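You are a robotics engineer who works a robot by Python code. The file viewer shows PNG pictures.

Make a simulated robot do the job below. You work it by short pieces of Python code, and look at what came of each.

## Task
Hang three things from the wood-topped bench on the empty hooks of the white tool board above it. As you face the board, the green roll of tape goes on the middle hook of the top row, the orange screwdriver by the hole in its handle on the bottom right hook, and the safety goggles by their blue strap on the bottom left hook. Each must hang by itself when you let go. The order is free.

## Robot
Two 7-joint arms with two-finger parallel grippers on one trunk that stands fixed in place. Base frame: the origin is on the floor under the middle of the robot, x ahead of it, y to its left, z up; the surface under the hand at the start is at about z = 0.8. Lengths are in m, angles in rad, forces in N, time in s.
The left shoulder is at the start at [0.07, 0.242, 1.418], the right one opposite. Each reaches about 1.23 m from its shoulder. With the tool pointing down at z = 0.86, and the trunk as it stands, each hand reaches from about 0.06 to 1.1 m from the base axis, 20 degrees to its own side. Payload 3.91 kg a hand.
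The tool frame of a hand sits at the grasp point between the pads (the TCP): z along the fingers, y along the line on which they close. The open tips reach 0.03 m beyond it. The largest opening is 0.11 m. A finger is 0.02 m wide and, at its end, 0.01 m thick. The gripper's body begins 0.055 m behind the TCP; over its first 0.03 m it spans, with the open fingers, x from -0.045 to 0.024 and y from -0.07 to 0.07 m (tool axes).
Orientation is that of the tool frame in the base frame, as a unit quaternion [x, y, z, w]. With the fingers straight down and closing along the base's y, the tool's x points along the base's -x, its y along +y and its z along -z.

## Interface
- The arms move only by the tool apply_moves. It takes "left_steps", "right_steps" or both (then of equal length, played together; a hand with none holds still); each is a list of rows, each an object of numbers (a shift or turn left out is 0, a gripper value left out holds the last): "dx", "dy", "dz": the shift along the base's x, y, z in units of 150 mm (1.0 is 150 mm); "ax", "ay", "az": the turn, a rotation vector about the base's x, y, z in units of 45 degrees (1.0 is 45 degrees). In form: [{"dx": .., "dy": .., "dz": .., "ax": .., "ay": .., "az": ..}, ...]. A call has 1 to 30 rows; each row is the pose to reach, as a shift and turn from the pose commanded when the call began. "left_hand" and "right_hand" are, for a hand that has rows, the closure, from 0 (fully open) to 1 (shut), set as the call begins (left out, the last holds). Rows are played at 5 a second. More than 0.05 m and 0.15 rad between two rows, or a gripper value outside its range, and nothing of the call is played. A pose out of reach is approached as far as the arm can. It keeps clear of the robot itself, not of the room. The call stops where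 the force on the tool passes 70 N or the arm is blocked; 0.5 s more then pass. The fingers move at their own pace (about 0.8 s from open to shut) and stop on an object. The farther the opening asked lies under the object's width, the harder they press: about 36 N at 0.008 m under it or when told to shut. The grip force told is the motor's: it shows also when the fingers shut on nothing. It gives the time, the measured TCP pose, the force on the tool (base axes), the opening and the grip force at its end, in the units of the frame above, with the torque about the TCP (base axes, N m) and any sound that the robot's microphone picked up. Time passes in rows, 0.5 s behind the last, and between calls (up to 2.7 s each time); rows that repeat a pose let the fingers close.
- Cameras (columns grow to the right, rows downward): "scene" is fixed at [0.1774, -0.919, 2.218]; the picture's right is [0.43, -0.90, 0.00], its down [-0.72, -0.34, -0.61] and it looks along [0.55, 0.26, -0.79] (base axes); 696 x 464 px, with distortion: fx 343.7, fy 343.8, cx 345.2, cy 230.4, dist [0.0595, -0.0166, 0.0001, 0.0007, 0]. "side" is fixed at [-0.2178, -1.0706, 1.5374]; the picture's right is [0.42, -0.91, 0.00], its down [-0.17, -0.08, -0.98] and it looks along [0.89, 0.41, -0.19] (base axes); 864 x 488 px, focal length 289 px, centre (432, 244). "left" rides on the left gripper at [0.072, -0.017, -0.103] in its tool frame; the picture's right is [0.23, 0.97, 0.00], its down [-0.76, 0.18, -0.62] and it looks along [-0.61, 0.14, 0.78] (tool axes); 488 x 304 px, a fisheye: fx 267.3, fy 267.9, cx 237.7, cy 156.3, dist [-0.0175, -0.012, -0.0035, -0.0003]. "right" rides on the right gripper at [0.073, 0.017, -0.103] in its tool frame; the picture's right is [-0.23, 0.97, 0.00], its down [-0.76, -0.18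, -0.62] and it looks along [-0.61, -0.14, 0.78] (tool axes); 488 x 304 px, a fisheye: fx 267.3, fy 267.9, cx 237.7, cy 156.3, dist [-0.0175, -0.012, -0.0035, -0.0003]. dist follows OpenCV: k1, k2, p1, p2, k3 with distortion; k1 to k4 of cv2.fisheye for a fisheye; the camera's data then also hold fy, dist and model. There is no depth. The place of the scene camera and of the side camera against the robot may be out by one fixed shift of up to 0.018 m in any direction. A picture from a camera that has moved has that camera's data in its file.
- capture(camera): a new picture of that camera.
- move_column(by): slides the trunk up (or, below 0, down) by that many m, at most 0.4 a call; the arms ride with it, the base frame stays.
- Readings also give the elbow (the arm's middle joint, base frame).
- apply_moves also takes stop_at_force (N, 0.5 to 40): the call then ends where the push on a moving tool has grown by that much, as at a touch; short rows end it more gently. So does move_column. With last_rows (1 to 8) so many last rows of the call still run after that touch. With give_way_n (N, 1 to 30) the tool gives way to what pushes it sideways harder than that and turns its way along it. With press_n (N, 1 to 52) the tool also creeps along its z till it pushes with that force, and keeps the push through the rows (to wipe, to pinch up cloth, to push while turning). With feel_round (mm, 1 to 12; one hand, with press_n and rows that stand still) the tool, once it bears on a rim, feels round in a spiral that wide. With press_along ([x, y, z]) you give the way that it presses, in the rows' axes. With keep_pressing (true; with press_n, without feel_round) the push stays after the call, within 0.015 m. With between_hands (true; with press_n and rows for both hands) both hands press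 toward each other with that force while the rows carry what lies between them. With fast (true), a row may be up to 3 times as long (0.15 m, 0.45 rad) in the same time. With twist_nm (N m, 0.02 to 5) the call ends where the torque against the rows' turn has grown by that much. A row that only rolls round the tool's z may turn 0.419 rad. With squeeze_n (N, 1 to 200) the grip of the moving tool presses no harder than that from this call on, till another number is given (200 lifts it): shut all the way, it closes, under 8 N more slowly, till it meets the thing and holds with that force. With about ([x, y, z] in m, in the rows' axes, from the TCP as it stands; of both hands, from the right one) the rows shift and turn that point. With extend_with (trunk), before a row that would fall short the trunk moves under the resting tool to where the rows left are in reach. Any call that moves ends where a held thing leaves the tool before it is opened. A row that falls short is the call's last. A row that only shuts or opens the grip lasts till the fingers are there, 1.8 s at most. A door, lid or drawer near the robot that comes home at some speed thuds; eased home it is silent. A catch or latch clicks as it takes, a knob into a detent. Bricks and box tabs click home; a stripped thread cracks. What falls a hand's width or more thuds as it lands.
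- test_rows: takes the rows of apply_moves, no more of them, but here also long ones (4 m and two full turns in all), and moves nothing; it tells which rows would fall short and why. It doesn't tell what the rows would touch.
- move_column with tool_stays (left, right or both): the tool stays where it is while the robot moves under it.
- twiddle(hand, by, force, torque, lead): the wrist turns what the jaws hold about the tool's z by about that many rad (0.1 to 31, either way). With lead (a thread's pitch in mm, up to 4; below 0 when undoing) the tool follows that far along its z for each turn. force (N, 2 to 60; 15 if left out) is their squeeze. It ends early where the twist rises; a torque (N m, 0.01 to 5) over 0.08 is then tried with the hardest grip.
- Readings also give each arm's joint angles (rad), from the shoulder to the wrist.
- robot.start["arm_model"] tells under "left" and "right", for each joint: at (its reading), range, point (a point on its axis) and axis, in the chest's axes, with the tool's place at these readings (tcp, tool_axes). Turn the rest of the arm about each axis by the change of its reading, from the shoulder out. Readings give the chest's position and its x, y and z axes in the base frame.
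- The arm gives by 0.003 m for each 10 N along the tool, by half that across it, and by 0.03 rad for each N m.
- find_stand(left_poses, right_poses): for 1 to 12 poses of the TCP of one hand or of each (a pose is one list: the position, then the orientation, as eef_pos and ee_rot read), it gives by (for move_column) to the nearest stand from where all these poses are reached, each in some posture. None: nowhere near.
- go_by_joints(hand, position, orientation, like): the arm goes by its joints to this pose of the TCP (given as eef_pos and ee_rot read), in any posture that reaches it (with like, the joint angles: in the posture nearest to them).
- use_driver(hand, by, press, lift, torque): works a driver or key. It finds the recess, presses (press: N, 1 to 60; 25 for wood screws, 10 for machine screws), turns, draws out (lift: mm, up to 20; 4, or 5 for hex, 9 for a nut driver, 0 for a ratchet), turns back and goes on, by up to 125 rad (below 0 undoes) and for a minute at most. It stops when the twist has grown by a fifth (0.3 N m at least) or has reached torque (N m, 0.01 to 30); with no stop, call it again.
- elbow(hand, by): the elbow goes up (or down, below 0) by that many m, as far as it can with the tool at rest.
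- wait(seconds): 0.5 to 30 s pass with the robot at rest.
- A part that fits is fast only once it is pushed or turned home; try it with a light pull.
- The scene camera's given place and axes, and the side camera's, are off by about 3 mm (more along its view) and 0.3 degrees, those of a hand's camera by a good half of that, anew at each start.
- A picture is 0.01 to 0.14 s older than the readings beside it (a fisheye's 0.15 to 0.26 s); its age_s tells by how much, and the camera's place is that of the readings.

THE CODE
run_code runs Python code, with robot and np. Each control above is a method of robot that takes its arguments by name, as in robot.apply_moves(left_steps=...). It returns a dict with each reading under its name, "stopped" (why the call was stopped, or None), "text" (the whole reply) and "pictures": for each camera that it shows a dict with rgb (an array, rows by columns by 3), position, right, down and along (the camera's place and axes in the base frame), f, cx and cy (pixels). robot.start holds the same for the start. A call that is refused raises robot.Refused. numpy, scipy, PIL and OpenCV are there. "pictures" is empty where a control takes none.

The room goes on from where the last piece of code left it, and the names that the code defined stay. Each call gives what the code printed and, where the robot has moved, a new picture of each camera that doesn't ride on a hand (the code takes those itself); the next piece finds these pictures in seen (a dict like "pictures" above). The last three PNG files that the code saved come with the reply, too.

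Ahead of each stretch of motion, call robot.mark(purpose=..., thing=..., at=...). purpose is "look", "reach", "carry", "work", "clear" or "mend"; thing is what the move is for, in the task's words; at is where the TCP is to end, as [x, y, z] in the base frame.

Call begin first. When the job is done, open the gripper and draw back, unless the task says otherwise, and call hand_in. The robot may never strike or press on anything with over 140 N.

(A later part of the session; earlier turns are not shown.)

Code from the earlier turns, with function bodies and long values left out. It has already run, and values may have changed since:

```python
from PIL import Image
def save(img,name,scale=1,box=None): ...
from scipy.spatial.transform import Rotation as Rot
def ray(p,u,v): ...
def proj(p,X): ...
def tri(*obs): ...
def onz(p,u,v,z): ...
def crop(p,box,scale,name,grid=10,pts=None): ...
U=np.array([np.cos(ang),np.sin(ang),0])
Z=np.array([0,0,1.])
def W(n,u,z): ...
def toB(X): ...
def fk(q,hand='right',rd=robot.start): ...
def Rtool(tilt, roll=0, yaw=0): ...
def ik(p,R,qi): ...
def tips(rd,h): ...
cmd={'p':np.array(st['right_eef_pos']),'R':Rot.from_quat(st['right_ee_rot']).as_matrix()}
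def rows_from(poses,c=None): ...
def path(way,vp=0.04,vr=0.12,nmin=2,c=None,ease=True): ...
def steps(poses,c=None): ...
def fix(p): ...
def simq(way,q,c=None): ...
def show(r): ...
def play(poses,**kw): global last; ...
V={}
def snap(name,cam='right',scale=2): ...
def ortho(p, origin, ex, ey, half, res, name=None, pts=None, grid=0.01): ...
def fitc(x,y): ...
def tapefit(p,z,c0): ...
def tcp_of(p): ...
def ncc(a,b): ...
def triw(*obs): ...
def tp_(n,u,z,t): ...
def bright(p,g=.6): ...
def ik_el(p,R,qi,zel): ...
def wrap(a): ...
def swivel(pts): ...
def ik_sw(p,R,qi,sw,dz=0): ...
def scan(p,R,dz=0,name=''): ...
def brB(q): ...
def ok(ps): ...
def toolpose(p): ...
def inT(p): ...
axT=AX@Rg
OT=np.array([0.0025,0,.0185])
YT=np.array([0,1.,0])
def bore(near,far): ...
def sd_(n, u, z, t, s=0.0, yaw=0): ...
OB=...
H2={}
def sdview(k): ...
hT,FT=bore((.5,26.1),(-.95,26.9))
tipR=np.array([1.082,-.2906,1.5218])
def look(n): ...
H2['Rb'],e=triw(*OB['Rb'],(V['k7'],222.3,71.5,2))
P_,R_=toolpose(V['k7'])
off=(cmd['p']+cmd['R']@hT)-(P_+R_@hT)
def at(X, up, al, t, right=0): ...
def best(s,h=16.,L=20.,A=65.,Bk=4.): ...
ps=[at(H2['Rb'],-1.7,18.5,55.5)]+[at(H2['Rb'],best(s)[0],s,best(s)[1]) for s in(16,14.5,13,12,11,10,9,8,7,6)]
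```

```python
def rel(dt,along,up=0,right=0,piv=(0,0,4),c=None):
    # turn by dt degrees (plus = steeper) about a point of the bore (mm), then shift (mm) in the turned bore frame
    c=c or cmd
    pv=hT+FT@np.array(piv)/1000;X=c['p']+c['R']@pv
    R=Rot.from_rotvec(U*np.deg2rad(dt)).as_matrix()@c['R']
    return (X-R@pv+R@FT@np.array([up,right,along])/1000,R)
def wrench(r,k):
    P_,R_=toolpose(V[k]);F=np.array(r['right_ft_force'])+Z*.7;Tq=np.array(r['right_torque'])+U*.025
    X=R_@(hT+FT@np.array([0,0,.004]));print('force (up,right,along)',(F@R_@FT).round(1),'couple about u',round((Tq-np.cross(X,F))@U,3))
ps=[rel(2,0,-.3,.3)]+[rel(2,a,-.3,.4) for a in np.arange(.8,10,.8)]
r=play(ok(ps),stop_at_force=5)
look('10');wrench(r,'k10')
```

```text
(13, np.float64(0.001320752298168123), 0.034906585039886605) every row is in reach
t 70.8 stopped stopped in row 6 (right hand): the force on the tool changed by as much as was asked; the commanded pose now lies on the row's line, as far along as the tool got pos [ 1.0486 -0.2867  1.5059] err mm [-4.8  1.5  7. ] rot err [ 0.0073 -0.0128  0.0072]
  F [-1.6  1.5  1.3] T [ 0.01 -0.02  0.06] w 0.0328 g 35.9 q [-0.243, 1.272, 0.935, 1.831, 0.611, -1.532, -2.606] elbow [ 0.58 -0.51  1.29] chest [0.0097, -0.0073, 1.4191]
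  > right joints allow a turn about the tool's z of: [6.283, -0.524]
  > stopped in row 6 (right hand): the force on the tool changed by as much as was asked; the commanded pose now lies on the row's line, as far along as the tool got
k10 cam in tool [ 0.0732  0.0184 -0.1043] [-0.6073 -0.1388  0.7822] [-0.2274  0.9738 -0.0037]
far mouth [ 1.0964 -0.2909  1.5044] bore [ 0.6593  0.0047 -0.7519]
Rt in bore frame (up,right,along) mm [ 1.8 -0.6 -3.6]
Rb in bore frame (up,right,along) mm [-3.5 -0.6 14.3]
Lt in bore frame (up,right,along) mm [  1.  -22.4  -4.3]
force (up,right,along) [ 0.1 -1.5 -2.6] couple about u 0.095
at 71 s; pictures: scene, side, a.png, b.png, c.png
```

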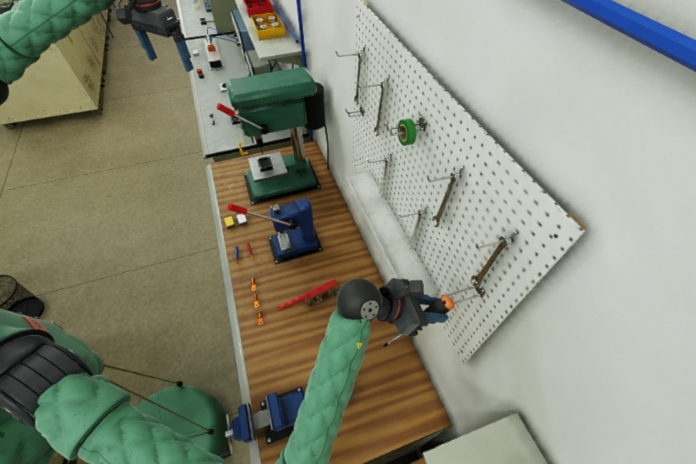

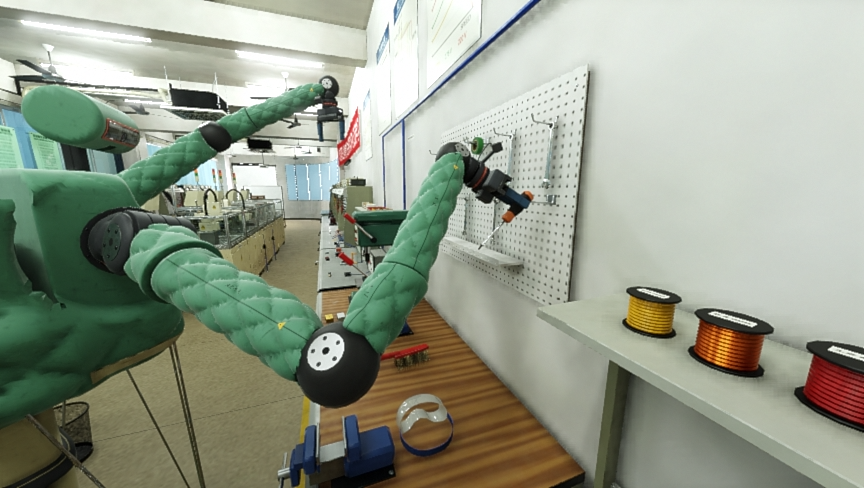

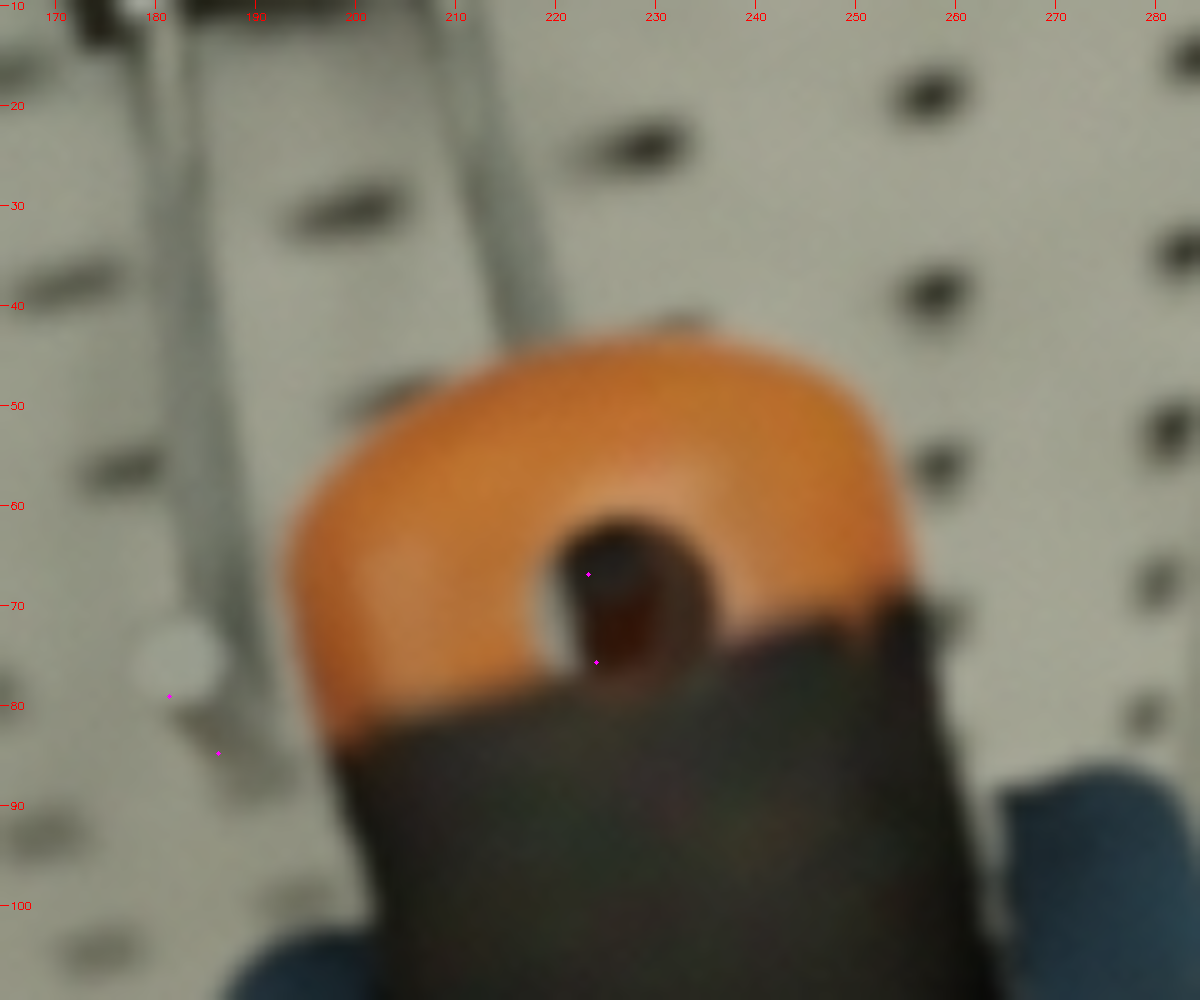

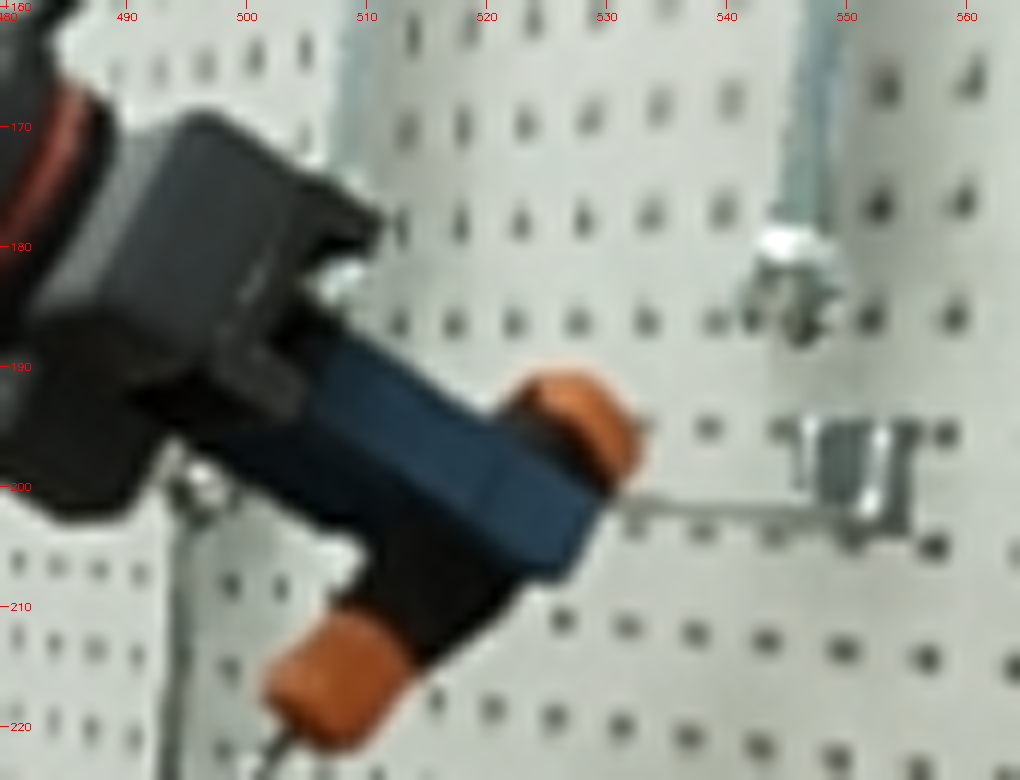

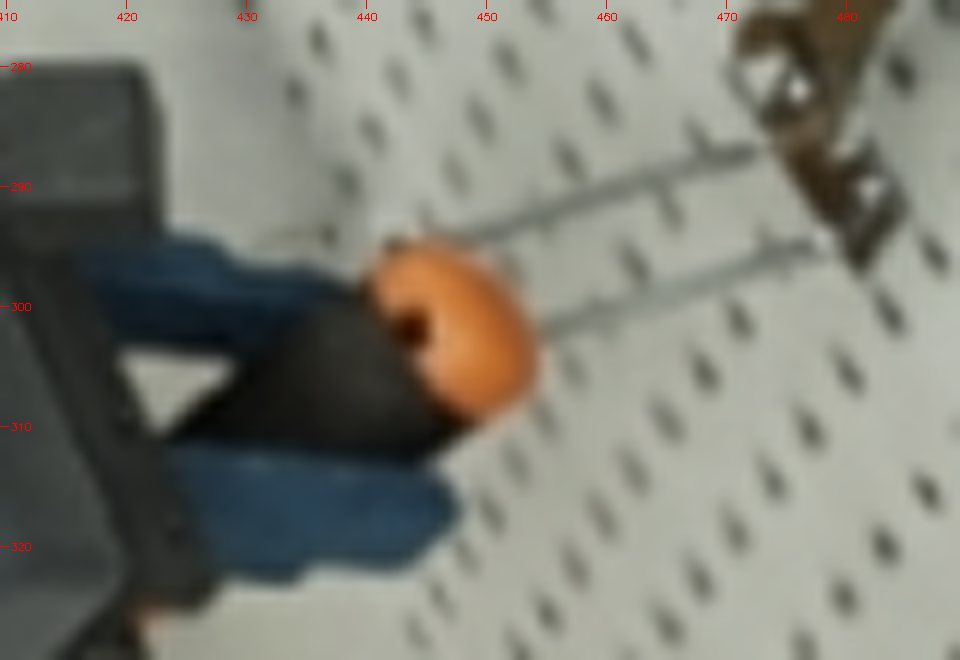

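```python
ps=[rel(a,0,0,.3,piv=(-2.5,0,13)) for a in(1.2,2.5,3.8,5)]+[rel(5,0,0,.3,piv=(-2.5,0,13))]*4
bdir=ps[-1][1]@FT[:,2]
r=play(ok(ps),press_n=4,press_along=bdir.tolist())
cmd['p']=np.array(r['right_eef_pos'])
look('11');wrench(r,'k11')
```

```text
(8, np.float64(0.0009961161476635164), 0.022689280275926264) every row is in reach
t 73.0 stopped None pos [ 1.0491 -0.2878  1.507 ] err mm [ 0.3 -0.8 -2.7] rot err [-0.0042  0.0021 -0.0075]
  F [-4.4 -0.8  0.1] T [-0.01 -0.02 -0.02] w 0.0328 g 35.5 q [-0.239, 1.311, 0.925, 1.792, 0.675, -1.597, -2.616] elbow [ 0.59 -0.51  1.31] chest [0.0096, -0.0068, 1.4189]
  > right joints allow a turn about the tool's z of: [6.283, -0.349]
k11 cam in tool [ 0.0732  0.0162 -0.104 ] [-0.6065 -0.142   0.7824] [-0.2268  0.9739  0.0009]
far mouth [ 1.0972 -0.2896  1.5008] bore [ 0.5903  0.001  -0.8072]
Rt in bore frame (up,right,along) mm [ 1.4  0.7 -7.1]
Rb in bore frame (up,right,along) mm [-2.2  0.7 11.2]
Lt in bore frame (up,right,along) mm [  0.6 -21.1  -7.7]
force (up,right,along) [-3.1  0.8 -3.2] couple about u 0.051
at 73 s; pictures: scene, side, a.png, b.png, c.png
```

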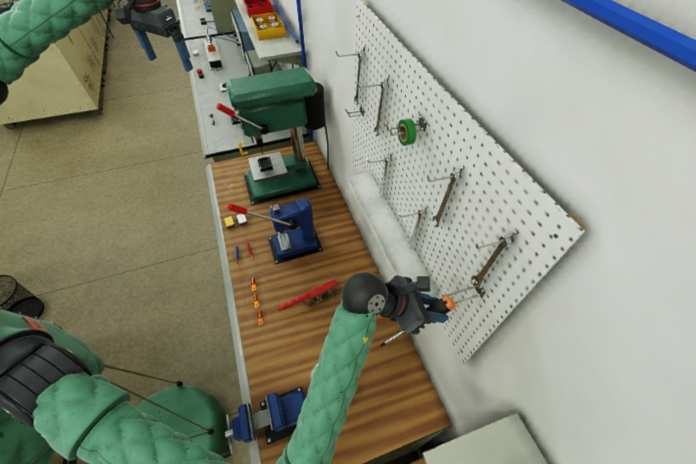

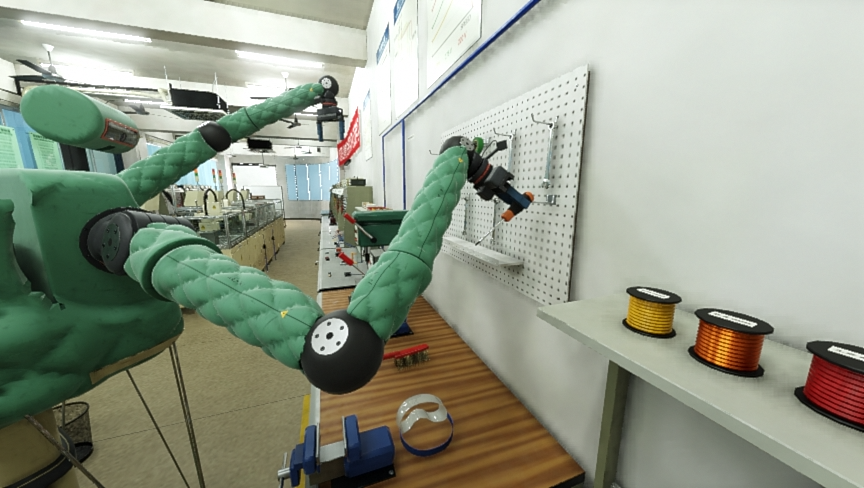

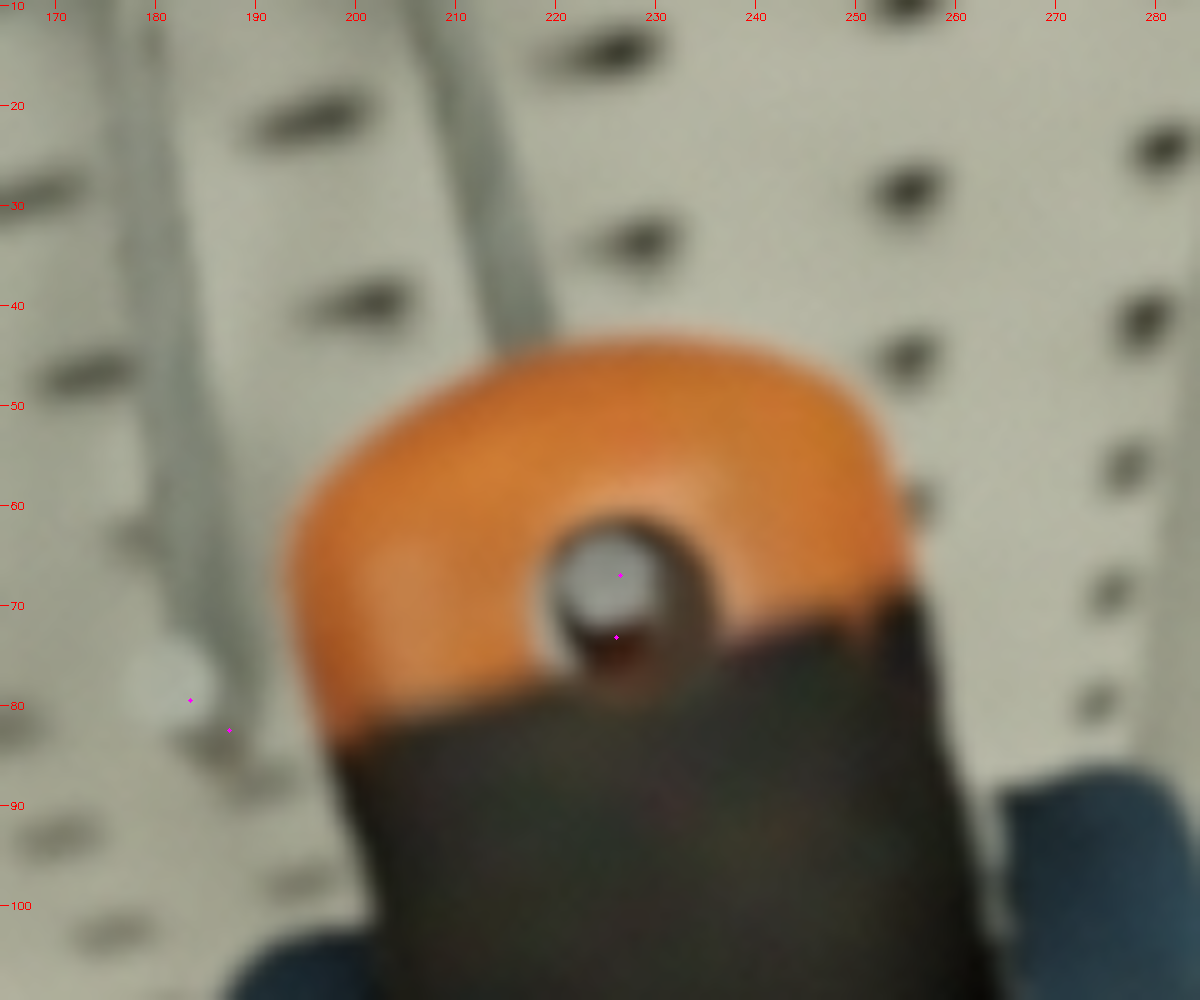

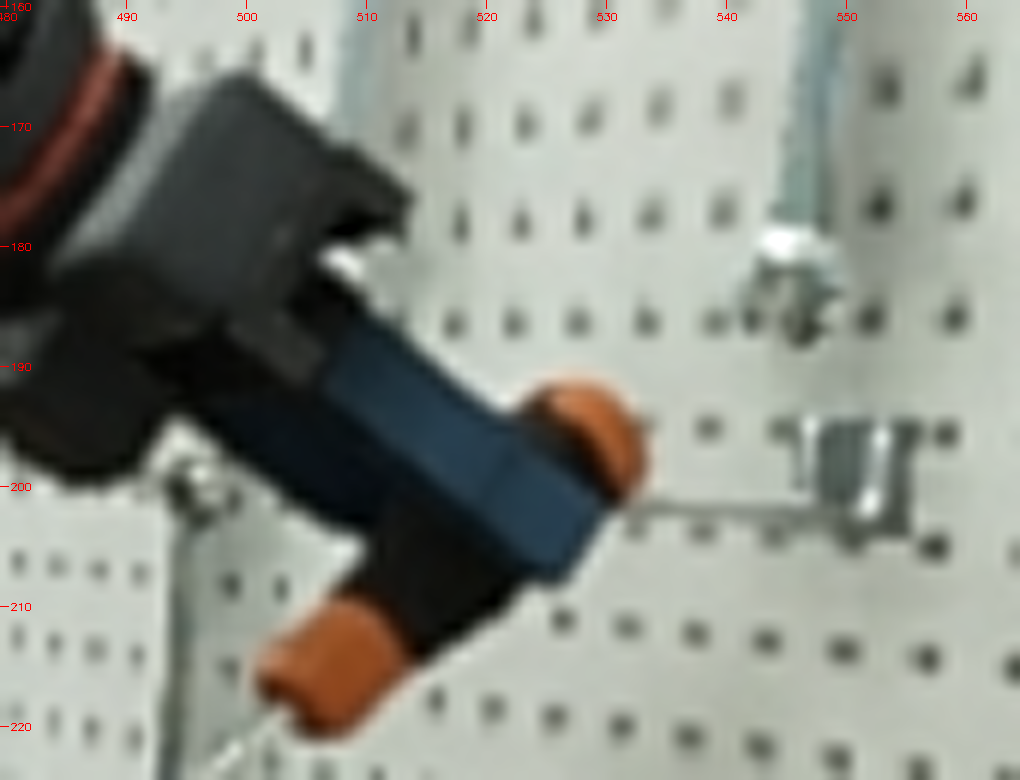

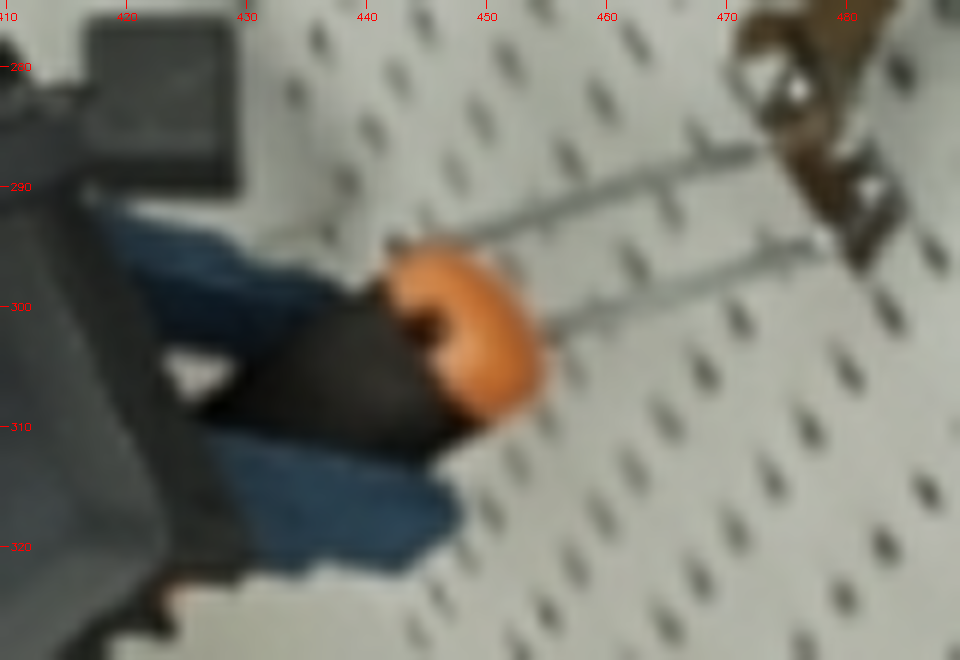

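```python
ps=[rel(0,0,-.6,0)]*6
r=play(ok(ps),press_n=5,press_along=bdir.tolist())
cmd['p']=np.array(r['right_eef_pos'])
look('12');wrench(r,'k12')
```

```text
(6, np.float64(0.000600000000000005), 0.0) every row is in reach
t 74.3 stopped None pos [ 1.0515 -0.2888  1.5045] err mm [ 2.8 -0.9 -2.1] rot err [-0.0039  0.0046  0.0003]
  F [-1.8  0.8 -1.5] T [ 0.01  0.02 -0.01] w 0.0327 g 36.1 q [-0.239, 1.307, 0.925, 1.791, 0.675, -1.592, -2.62] elbow [ 0.59 -0.51  1.31] chest [0.0093, -0.0082, 1.4171]
  > right joints allow a turn about the tool's z of: [6.283, -0.349]
k12 cam in tool [ 0.0723  0.0169 -0.1048] [-0.6069 -0.1415  0.7821] [-0.2298  0.9732 -0.0023]
far mouth [ 1.0981 -0.2911  1.4979] bore [ 0.5878  0.0039 -0.809 ]
Rt in bore frame (up,right,along) mm [  2.3  -0.8 -10. ]
Rb in bore frame (up,right,along) mm [-1.3 -0.9  8.4]
Lt in bore frame (up,right,along) mm [  1.4 -22.6 -10.5]
force (up,right,along) [-1.9 -0.8 -0.4] couple about u 0.02
at 74 s; pictures: scene, side, a.png, b.png, c.png
```

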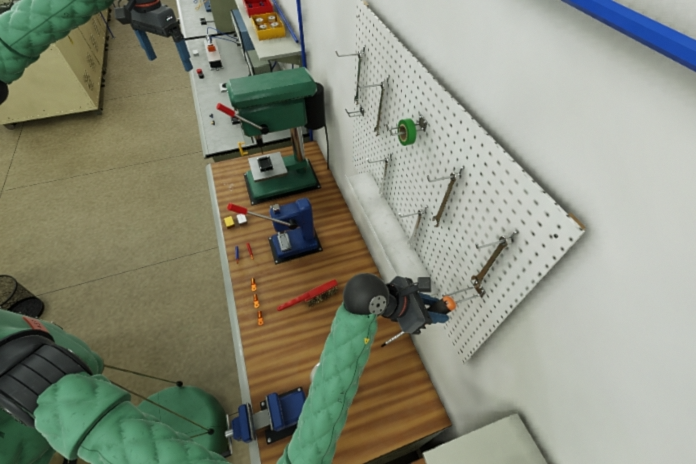

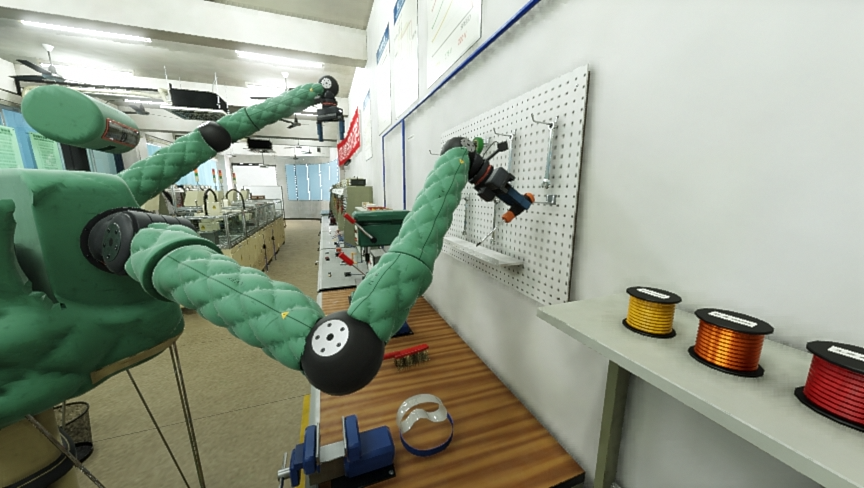

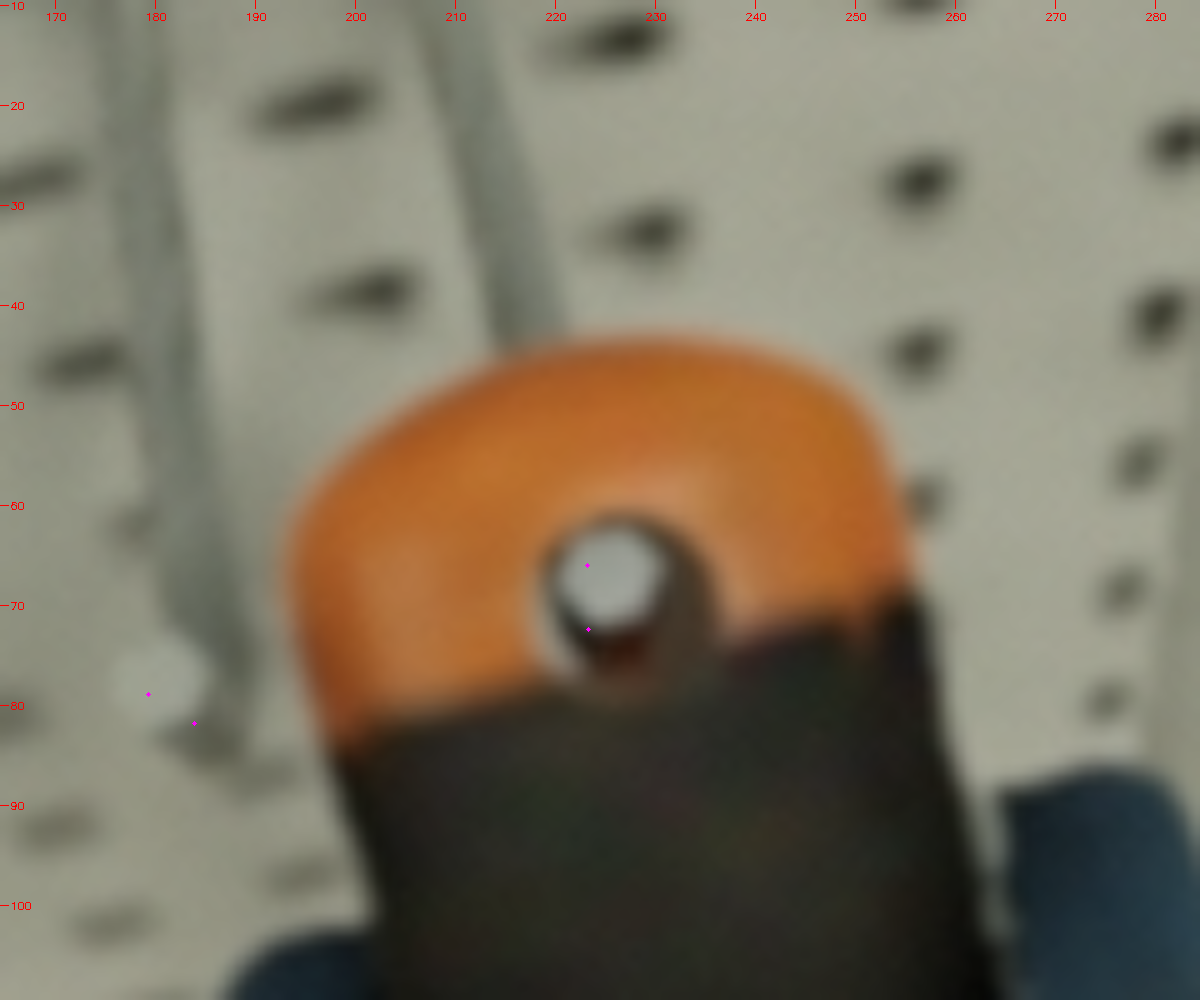

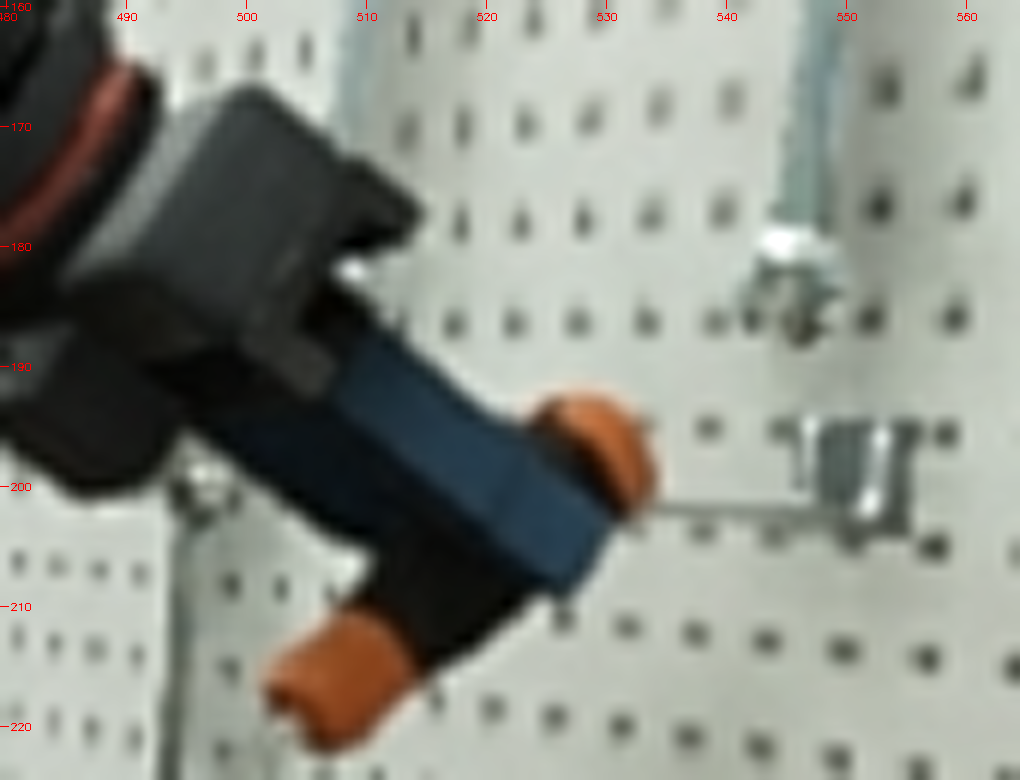

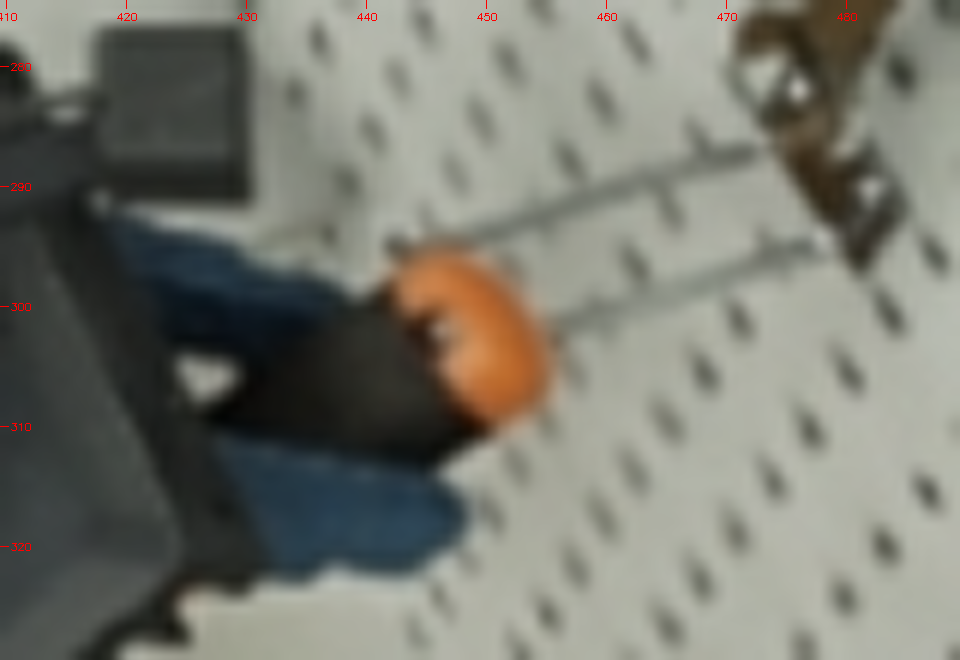

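```python
ps=[rel(-a,0,-.3,0,piv=(-1.5,0,7)) for a in(0,.3,.8,1.4,2,2.6,3.2,3.8,4,4)]
bdir=ps[-1][1]@FT[:,2]
r=play(ok(ps),press_n=6,press_along=bdir.tolist())
cmd['p']=np.array(r['right_eef_pos'])
look('13');wrench(r,'k13')
```

```text
(10, np.float64(0.00043025413160438427), 0.010471975511966033) every row is in reach
t 76.8 stopped None pos [ 1.052  -0.2882  1.4997] err mm [ 0.7  0.6 -1.8] rot err [-0.006   0.0027 -0.008 ]
  F [-7.1 -0.3 -0.1] T [ 0.02  0.13 -0.03] w 0.0327 g 36.2 q [-0.243, 1.281, 0.922, 1.813, 0.621, -1.538, -2.606] elbow [ 0.58 -0.51  1.29] chest [0.0098, -0.0078, 1.4185]
  > right joints allow a turn about the tool's z of: [6.283, -0.349]
k13 cam in tool [ 0.0745  0.0172 -0.1036] [-0.6077 -0.1432  0.7811] [-0.2261  0.9741  0.0026]
far mouth [ 1.1011 -0.2908  1.4976] bore [ 0.6434  0.0008 -0.7655]
Rt in bore frame (up,right,along) mm [  2.   -0.5 -11.9]
Rb in bore frame (up,right,along) mm [-2.9 -0.5  6.1]
Lt in bore frame (up,right,along) mm [  1.2 -22.2 -12.6]
force (up,right,along) [-5.1  0.3 -5.1] couple about u 0.227
at 77 s; pictures: scene, side, a.png, b.png, c.png
```

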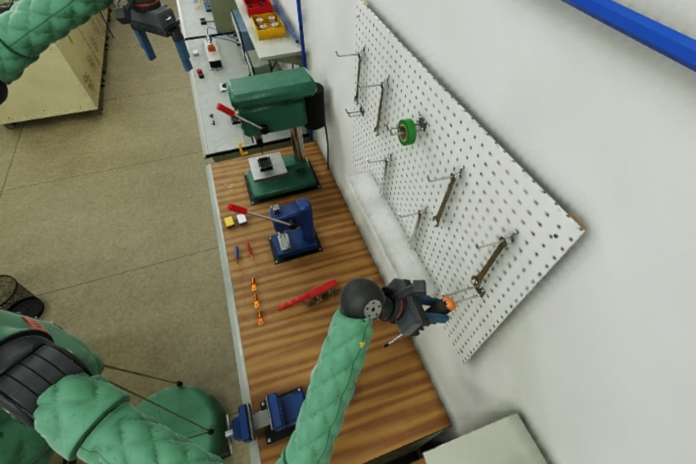

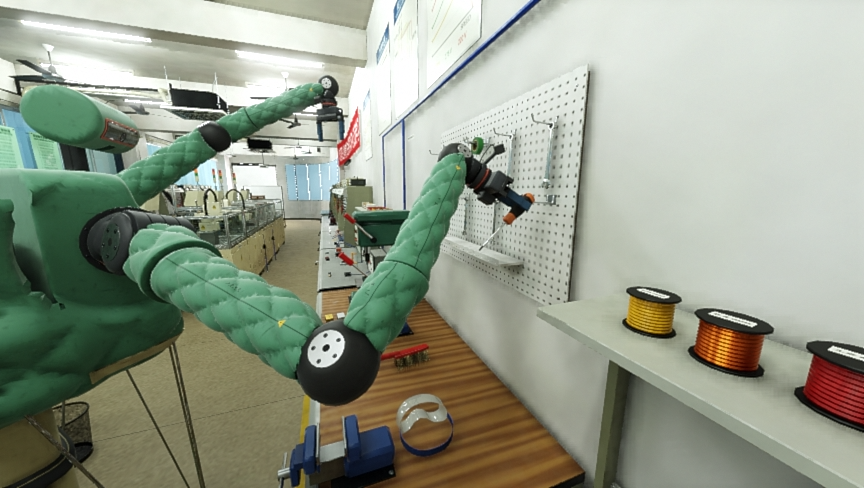

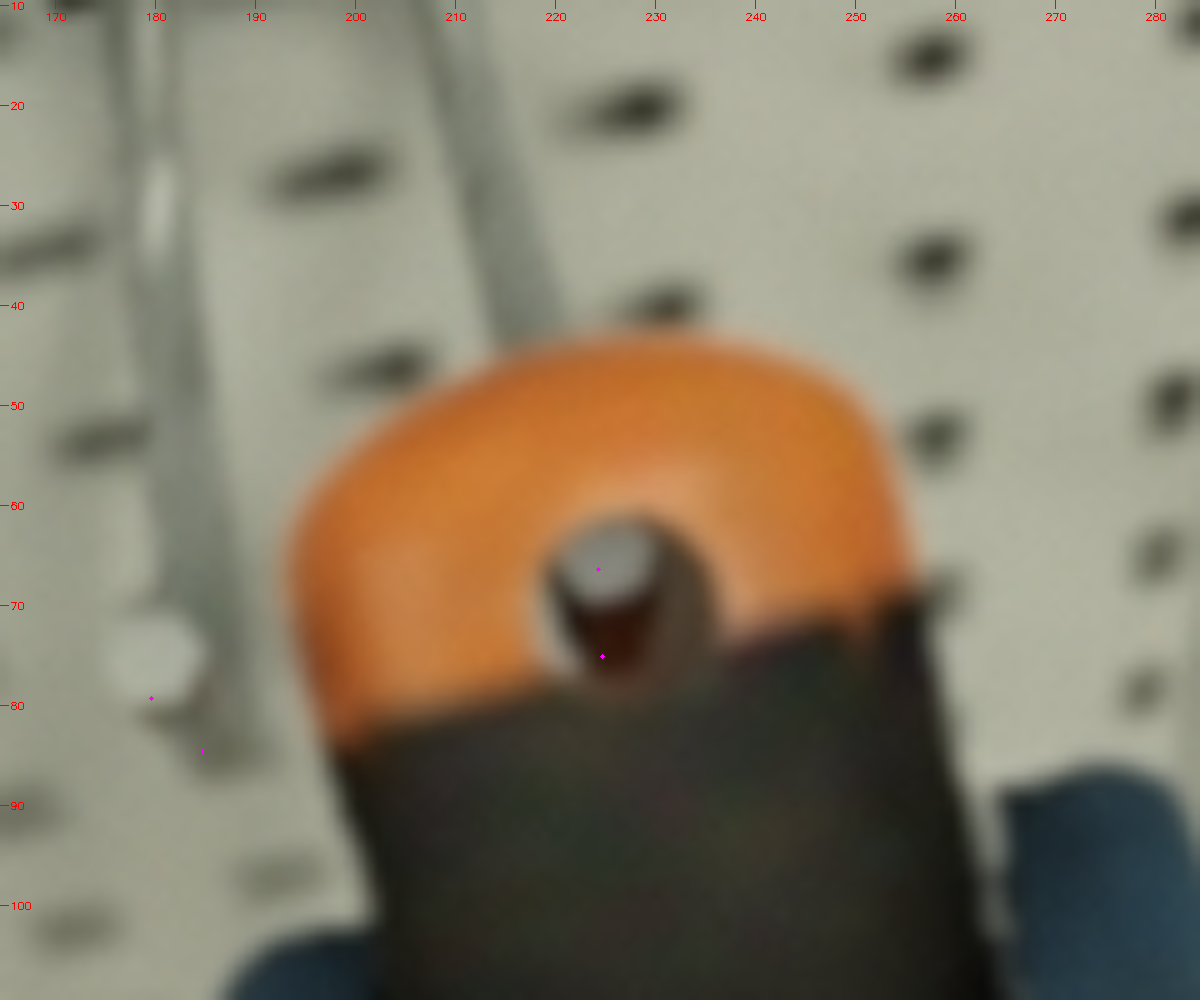

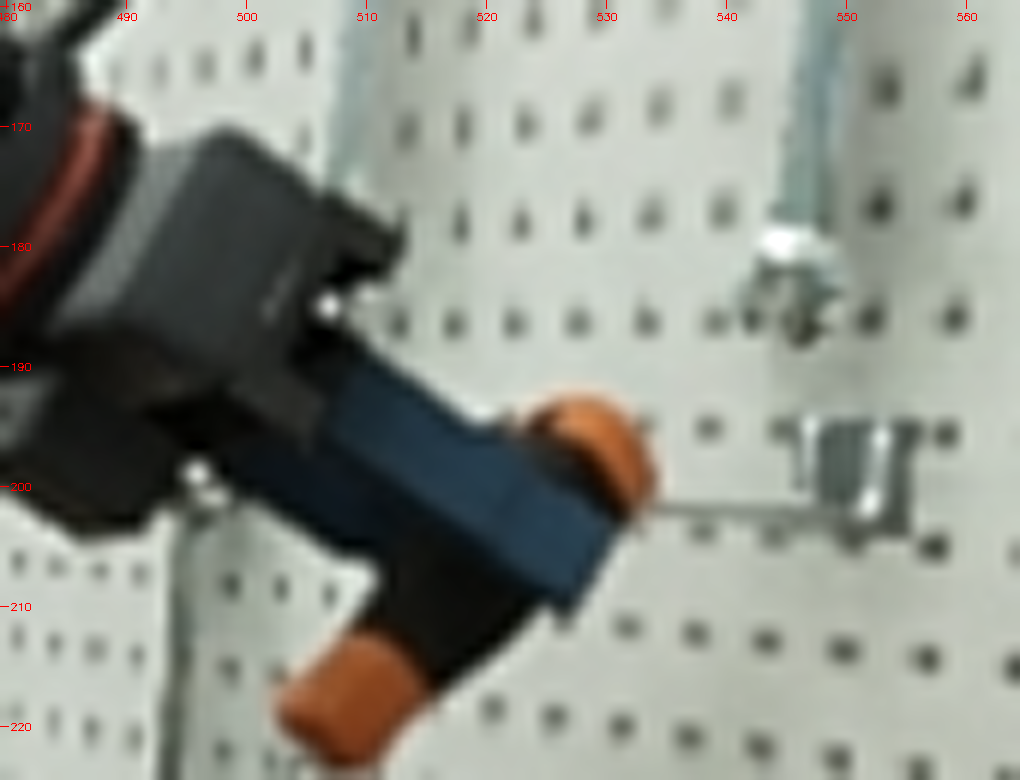

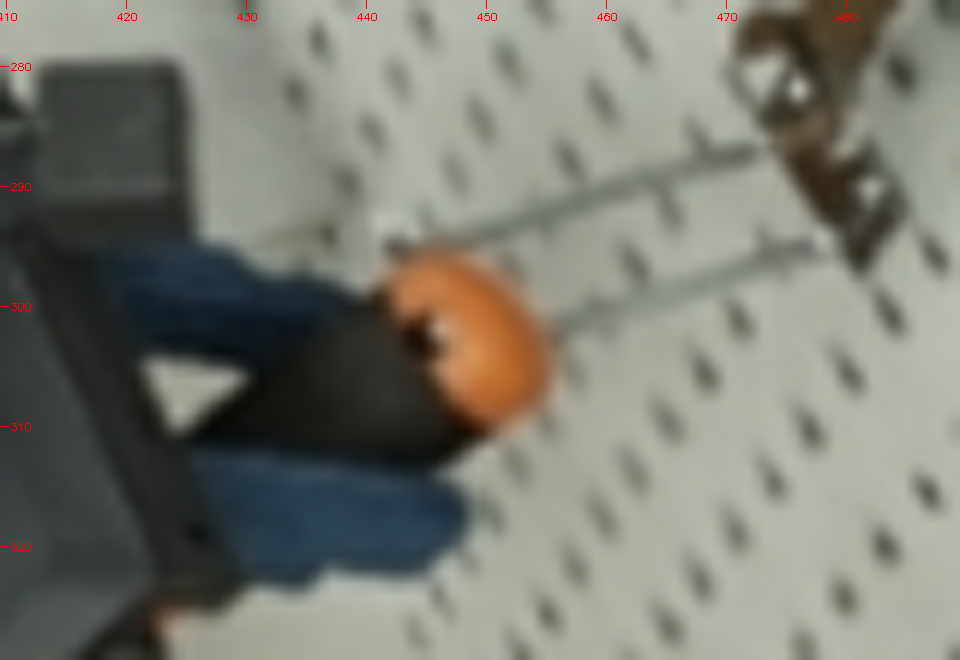

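```python
r=play(ok([rel(1.2,-1,-.4,0,piv=(-2.2,0,7)),rel(2.2,-2.2,-.75,0,piv=(-2.2,0,7))]))
snap('k14',scale=0);wrench(r,'k14')
r=play(ok([rel(0,0,0,x) for x in(.5,1,1.5,2,2.4)]),stop_at_force=4)
snap('k15',scale=0);wrench(r,'k15')
def hv(k): return ortho(bright(inT(V[k]),.7),OT+axT*.026-YT*.01,YT,axT,(.02,.009),.00004,grid=.002)[3]
Image.fromarray(np.vstack([hv(k) for k in('k14','k15')])).save('a.png')
```

```text
(2, np.float64(0.0017766800930439403), 0.020943951023931952) every row is in reach
t 77.4 stopped None pos [ 1.0518 -0.2879  1.5019] err mm [ 1.7  0.3 -0.6] rot err [-0.0081 -0.0006 -0.0114]
  F [-0.7 -1.  -0.4] T [-0.01 -0.12 -0.02] w 0.0327 g 35.7 q [-0.239, 1.295, 0.922, 1.806, 0.642, -1.571, -2.609] elbow [ 0.59 -0.5   1.3 ] chest [0.0103, -0.009, 1.4188]
  > right joints allow a turn about the tool's z of: [6.283, -0.349]
k14 cam in tool [ 0.0742  0.016  -0.1044] [-0.6071 -0.1424  0.7817] [-0.2279  0.9736  0.0004]
force (up,right,along) [-0.4  1.  -0.7] couple about u -0.08
(5, np.float64(0.0005000000000000597), 0.0) every row is in reach
t 78.7 stopped stopped in row 4 (right hand): the force on the tool changed by as much as was asked; the commanded pose now lies on the row's line, as far along as the tool got pos [ 1.0517 -0.2881  1.502 ] err mm [ 1.6  2.5 -0.5] rot err [-0.009  -0.0008 -0.0098]
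  F [ 1.1  1.9 -0.2] T [-0.01 -0.08  0.08] w 0.0327 g 35.8 q [-0.239, 1.292, 0.923, 1.806, 0.644, -1.567, -2.615] elbow [ 0.58 -0.51  1.3 ] chest [0.0108, -0.0077, 1.4194]
  > right joints allow a turn about the tool's z of: [6.283, -0.349]
  > stopped in row 4 (right hand): the force on the tool changed by as much as was asked; the commanded pose now lies on the row's line, as far along as the tool got
k15 cam in tool [ 0.0736  0.0167 -0.1036] [-0.6068 -0.1432  0.7818] [-0.2266  0.974   0.0024]
force (up,right,along) [ 1.2 -1.9  0.3] couple about u -0.038
at 79 s; pictures: scene, side, a.png
```

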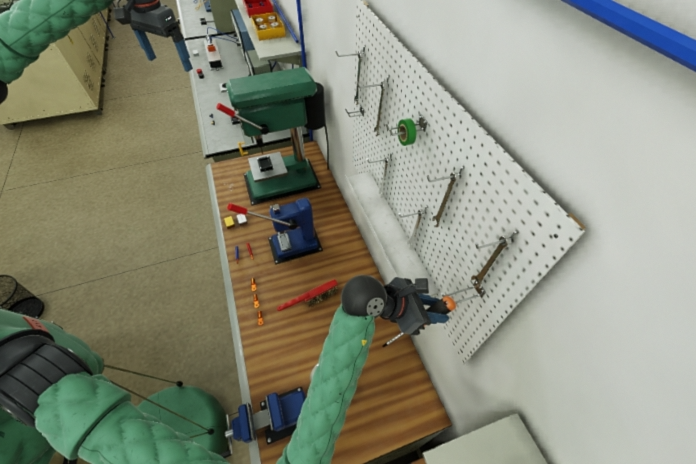

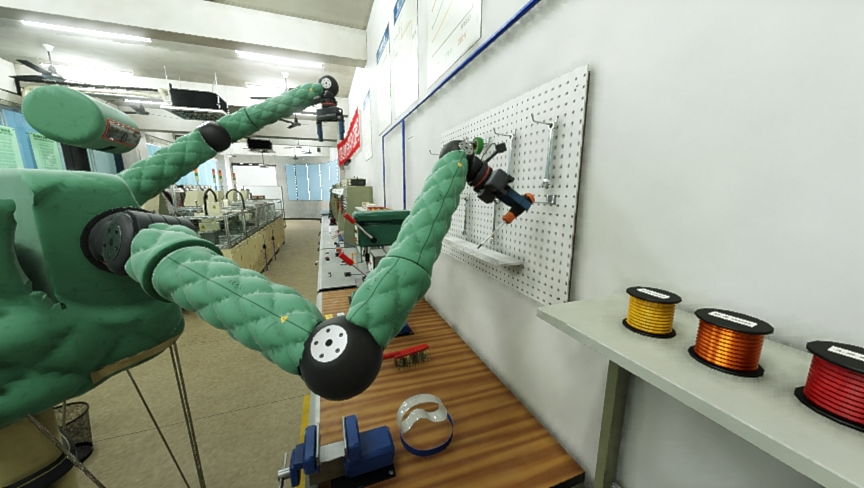

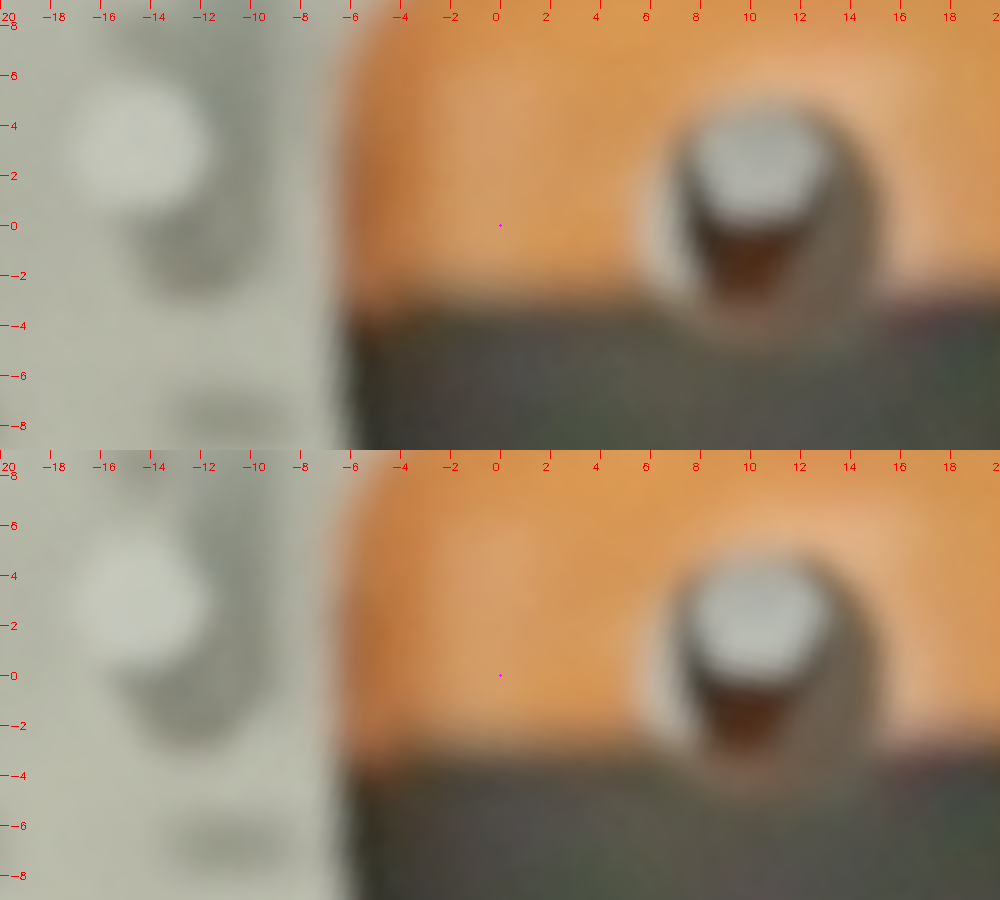

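```python
r=play(ok([rel(.2,-1.5,0,-.2),rel(.4,-3,0,-.2),rel(.4,-3.5,0,0)]+[rel(.4,-3.5,0,x) for x in(.6,1.2,1.7,2.1)]),stop_at_force=12)
snap('k16',scale=0);wrench(r,'k16')
Image.fromarray(np.vstack([hv(k) for k in('k15','k16')])).save('a.png')
```

```text
(7, np.float64(0.0016344495529864828), 0.003490658503988699) every row is in reach
t 80.3 stopped None pos [ 1.0494 -0.2891  1.5053] err mm [-0.1  1.1  0.2] rot err [0.0031 0.0061 0.008 ]
  F [ 0.8  3.5 -2.2] T [-0.05  0.05  0.13] w 0.0327 g 36.2 q [-0.236, 1.295, 0.93, 1.805, 0.656, -1.583, -2.623] elbow [ 0.59 -0.5   1.3 ] chest [0.0124, -0.0074, 1.419]
  > right joints allow a turn about the tool's z of: [6.283, -0.349]
k16 cam in tool [ 0.0733  0.0175 -0.1036] [-0.6067 -0.1415  0.7823] [-0.2288  0.9735 -0.0014]
force (up,right,along) [-0.3 -3.5  1.7] couple about u 0.011
at 80 s; pictures: scene, side, a.png
```

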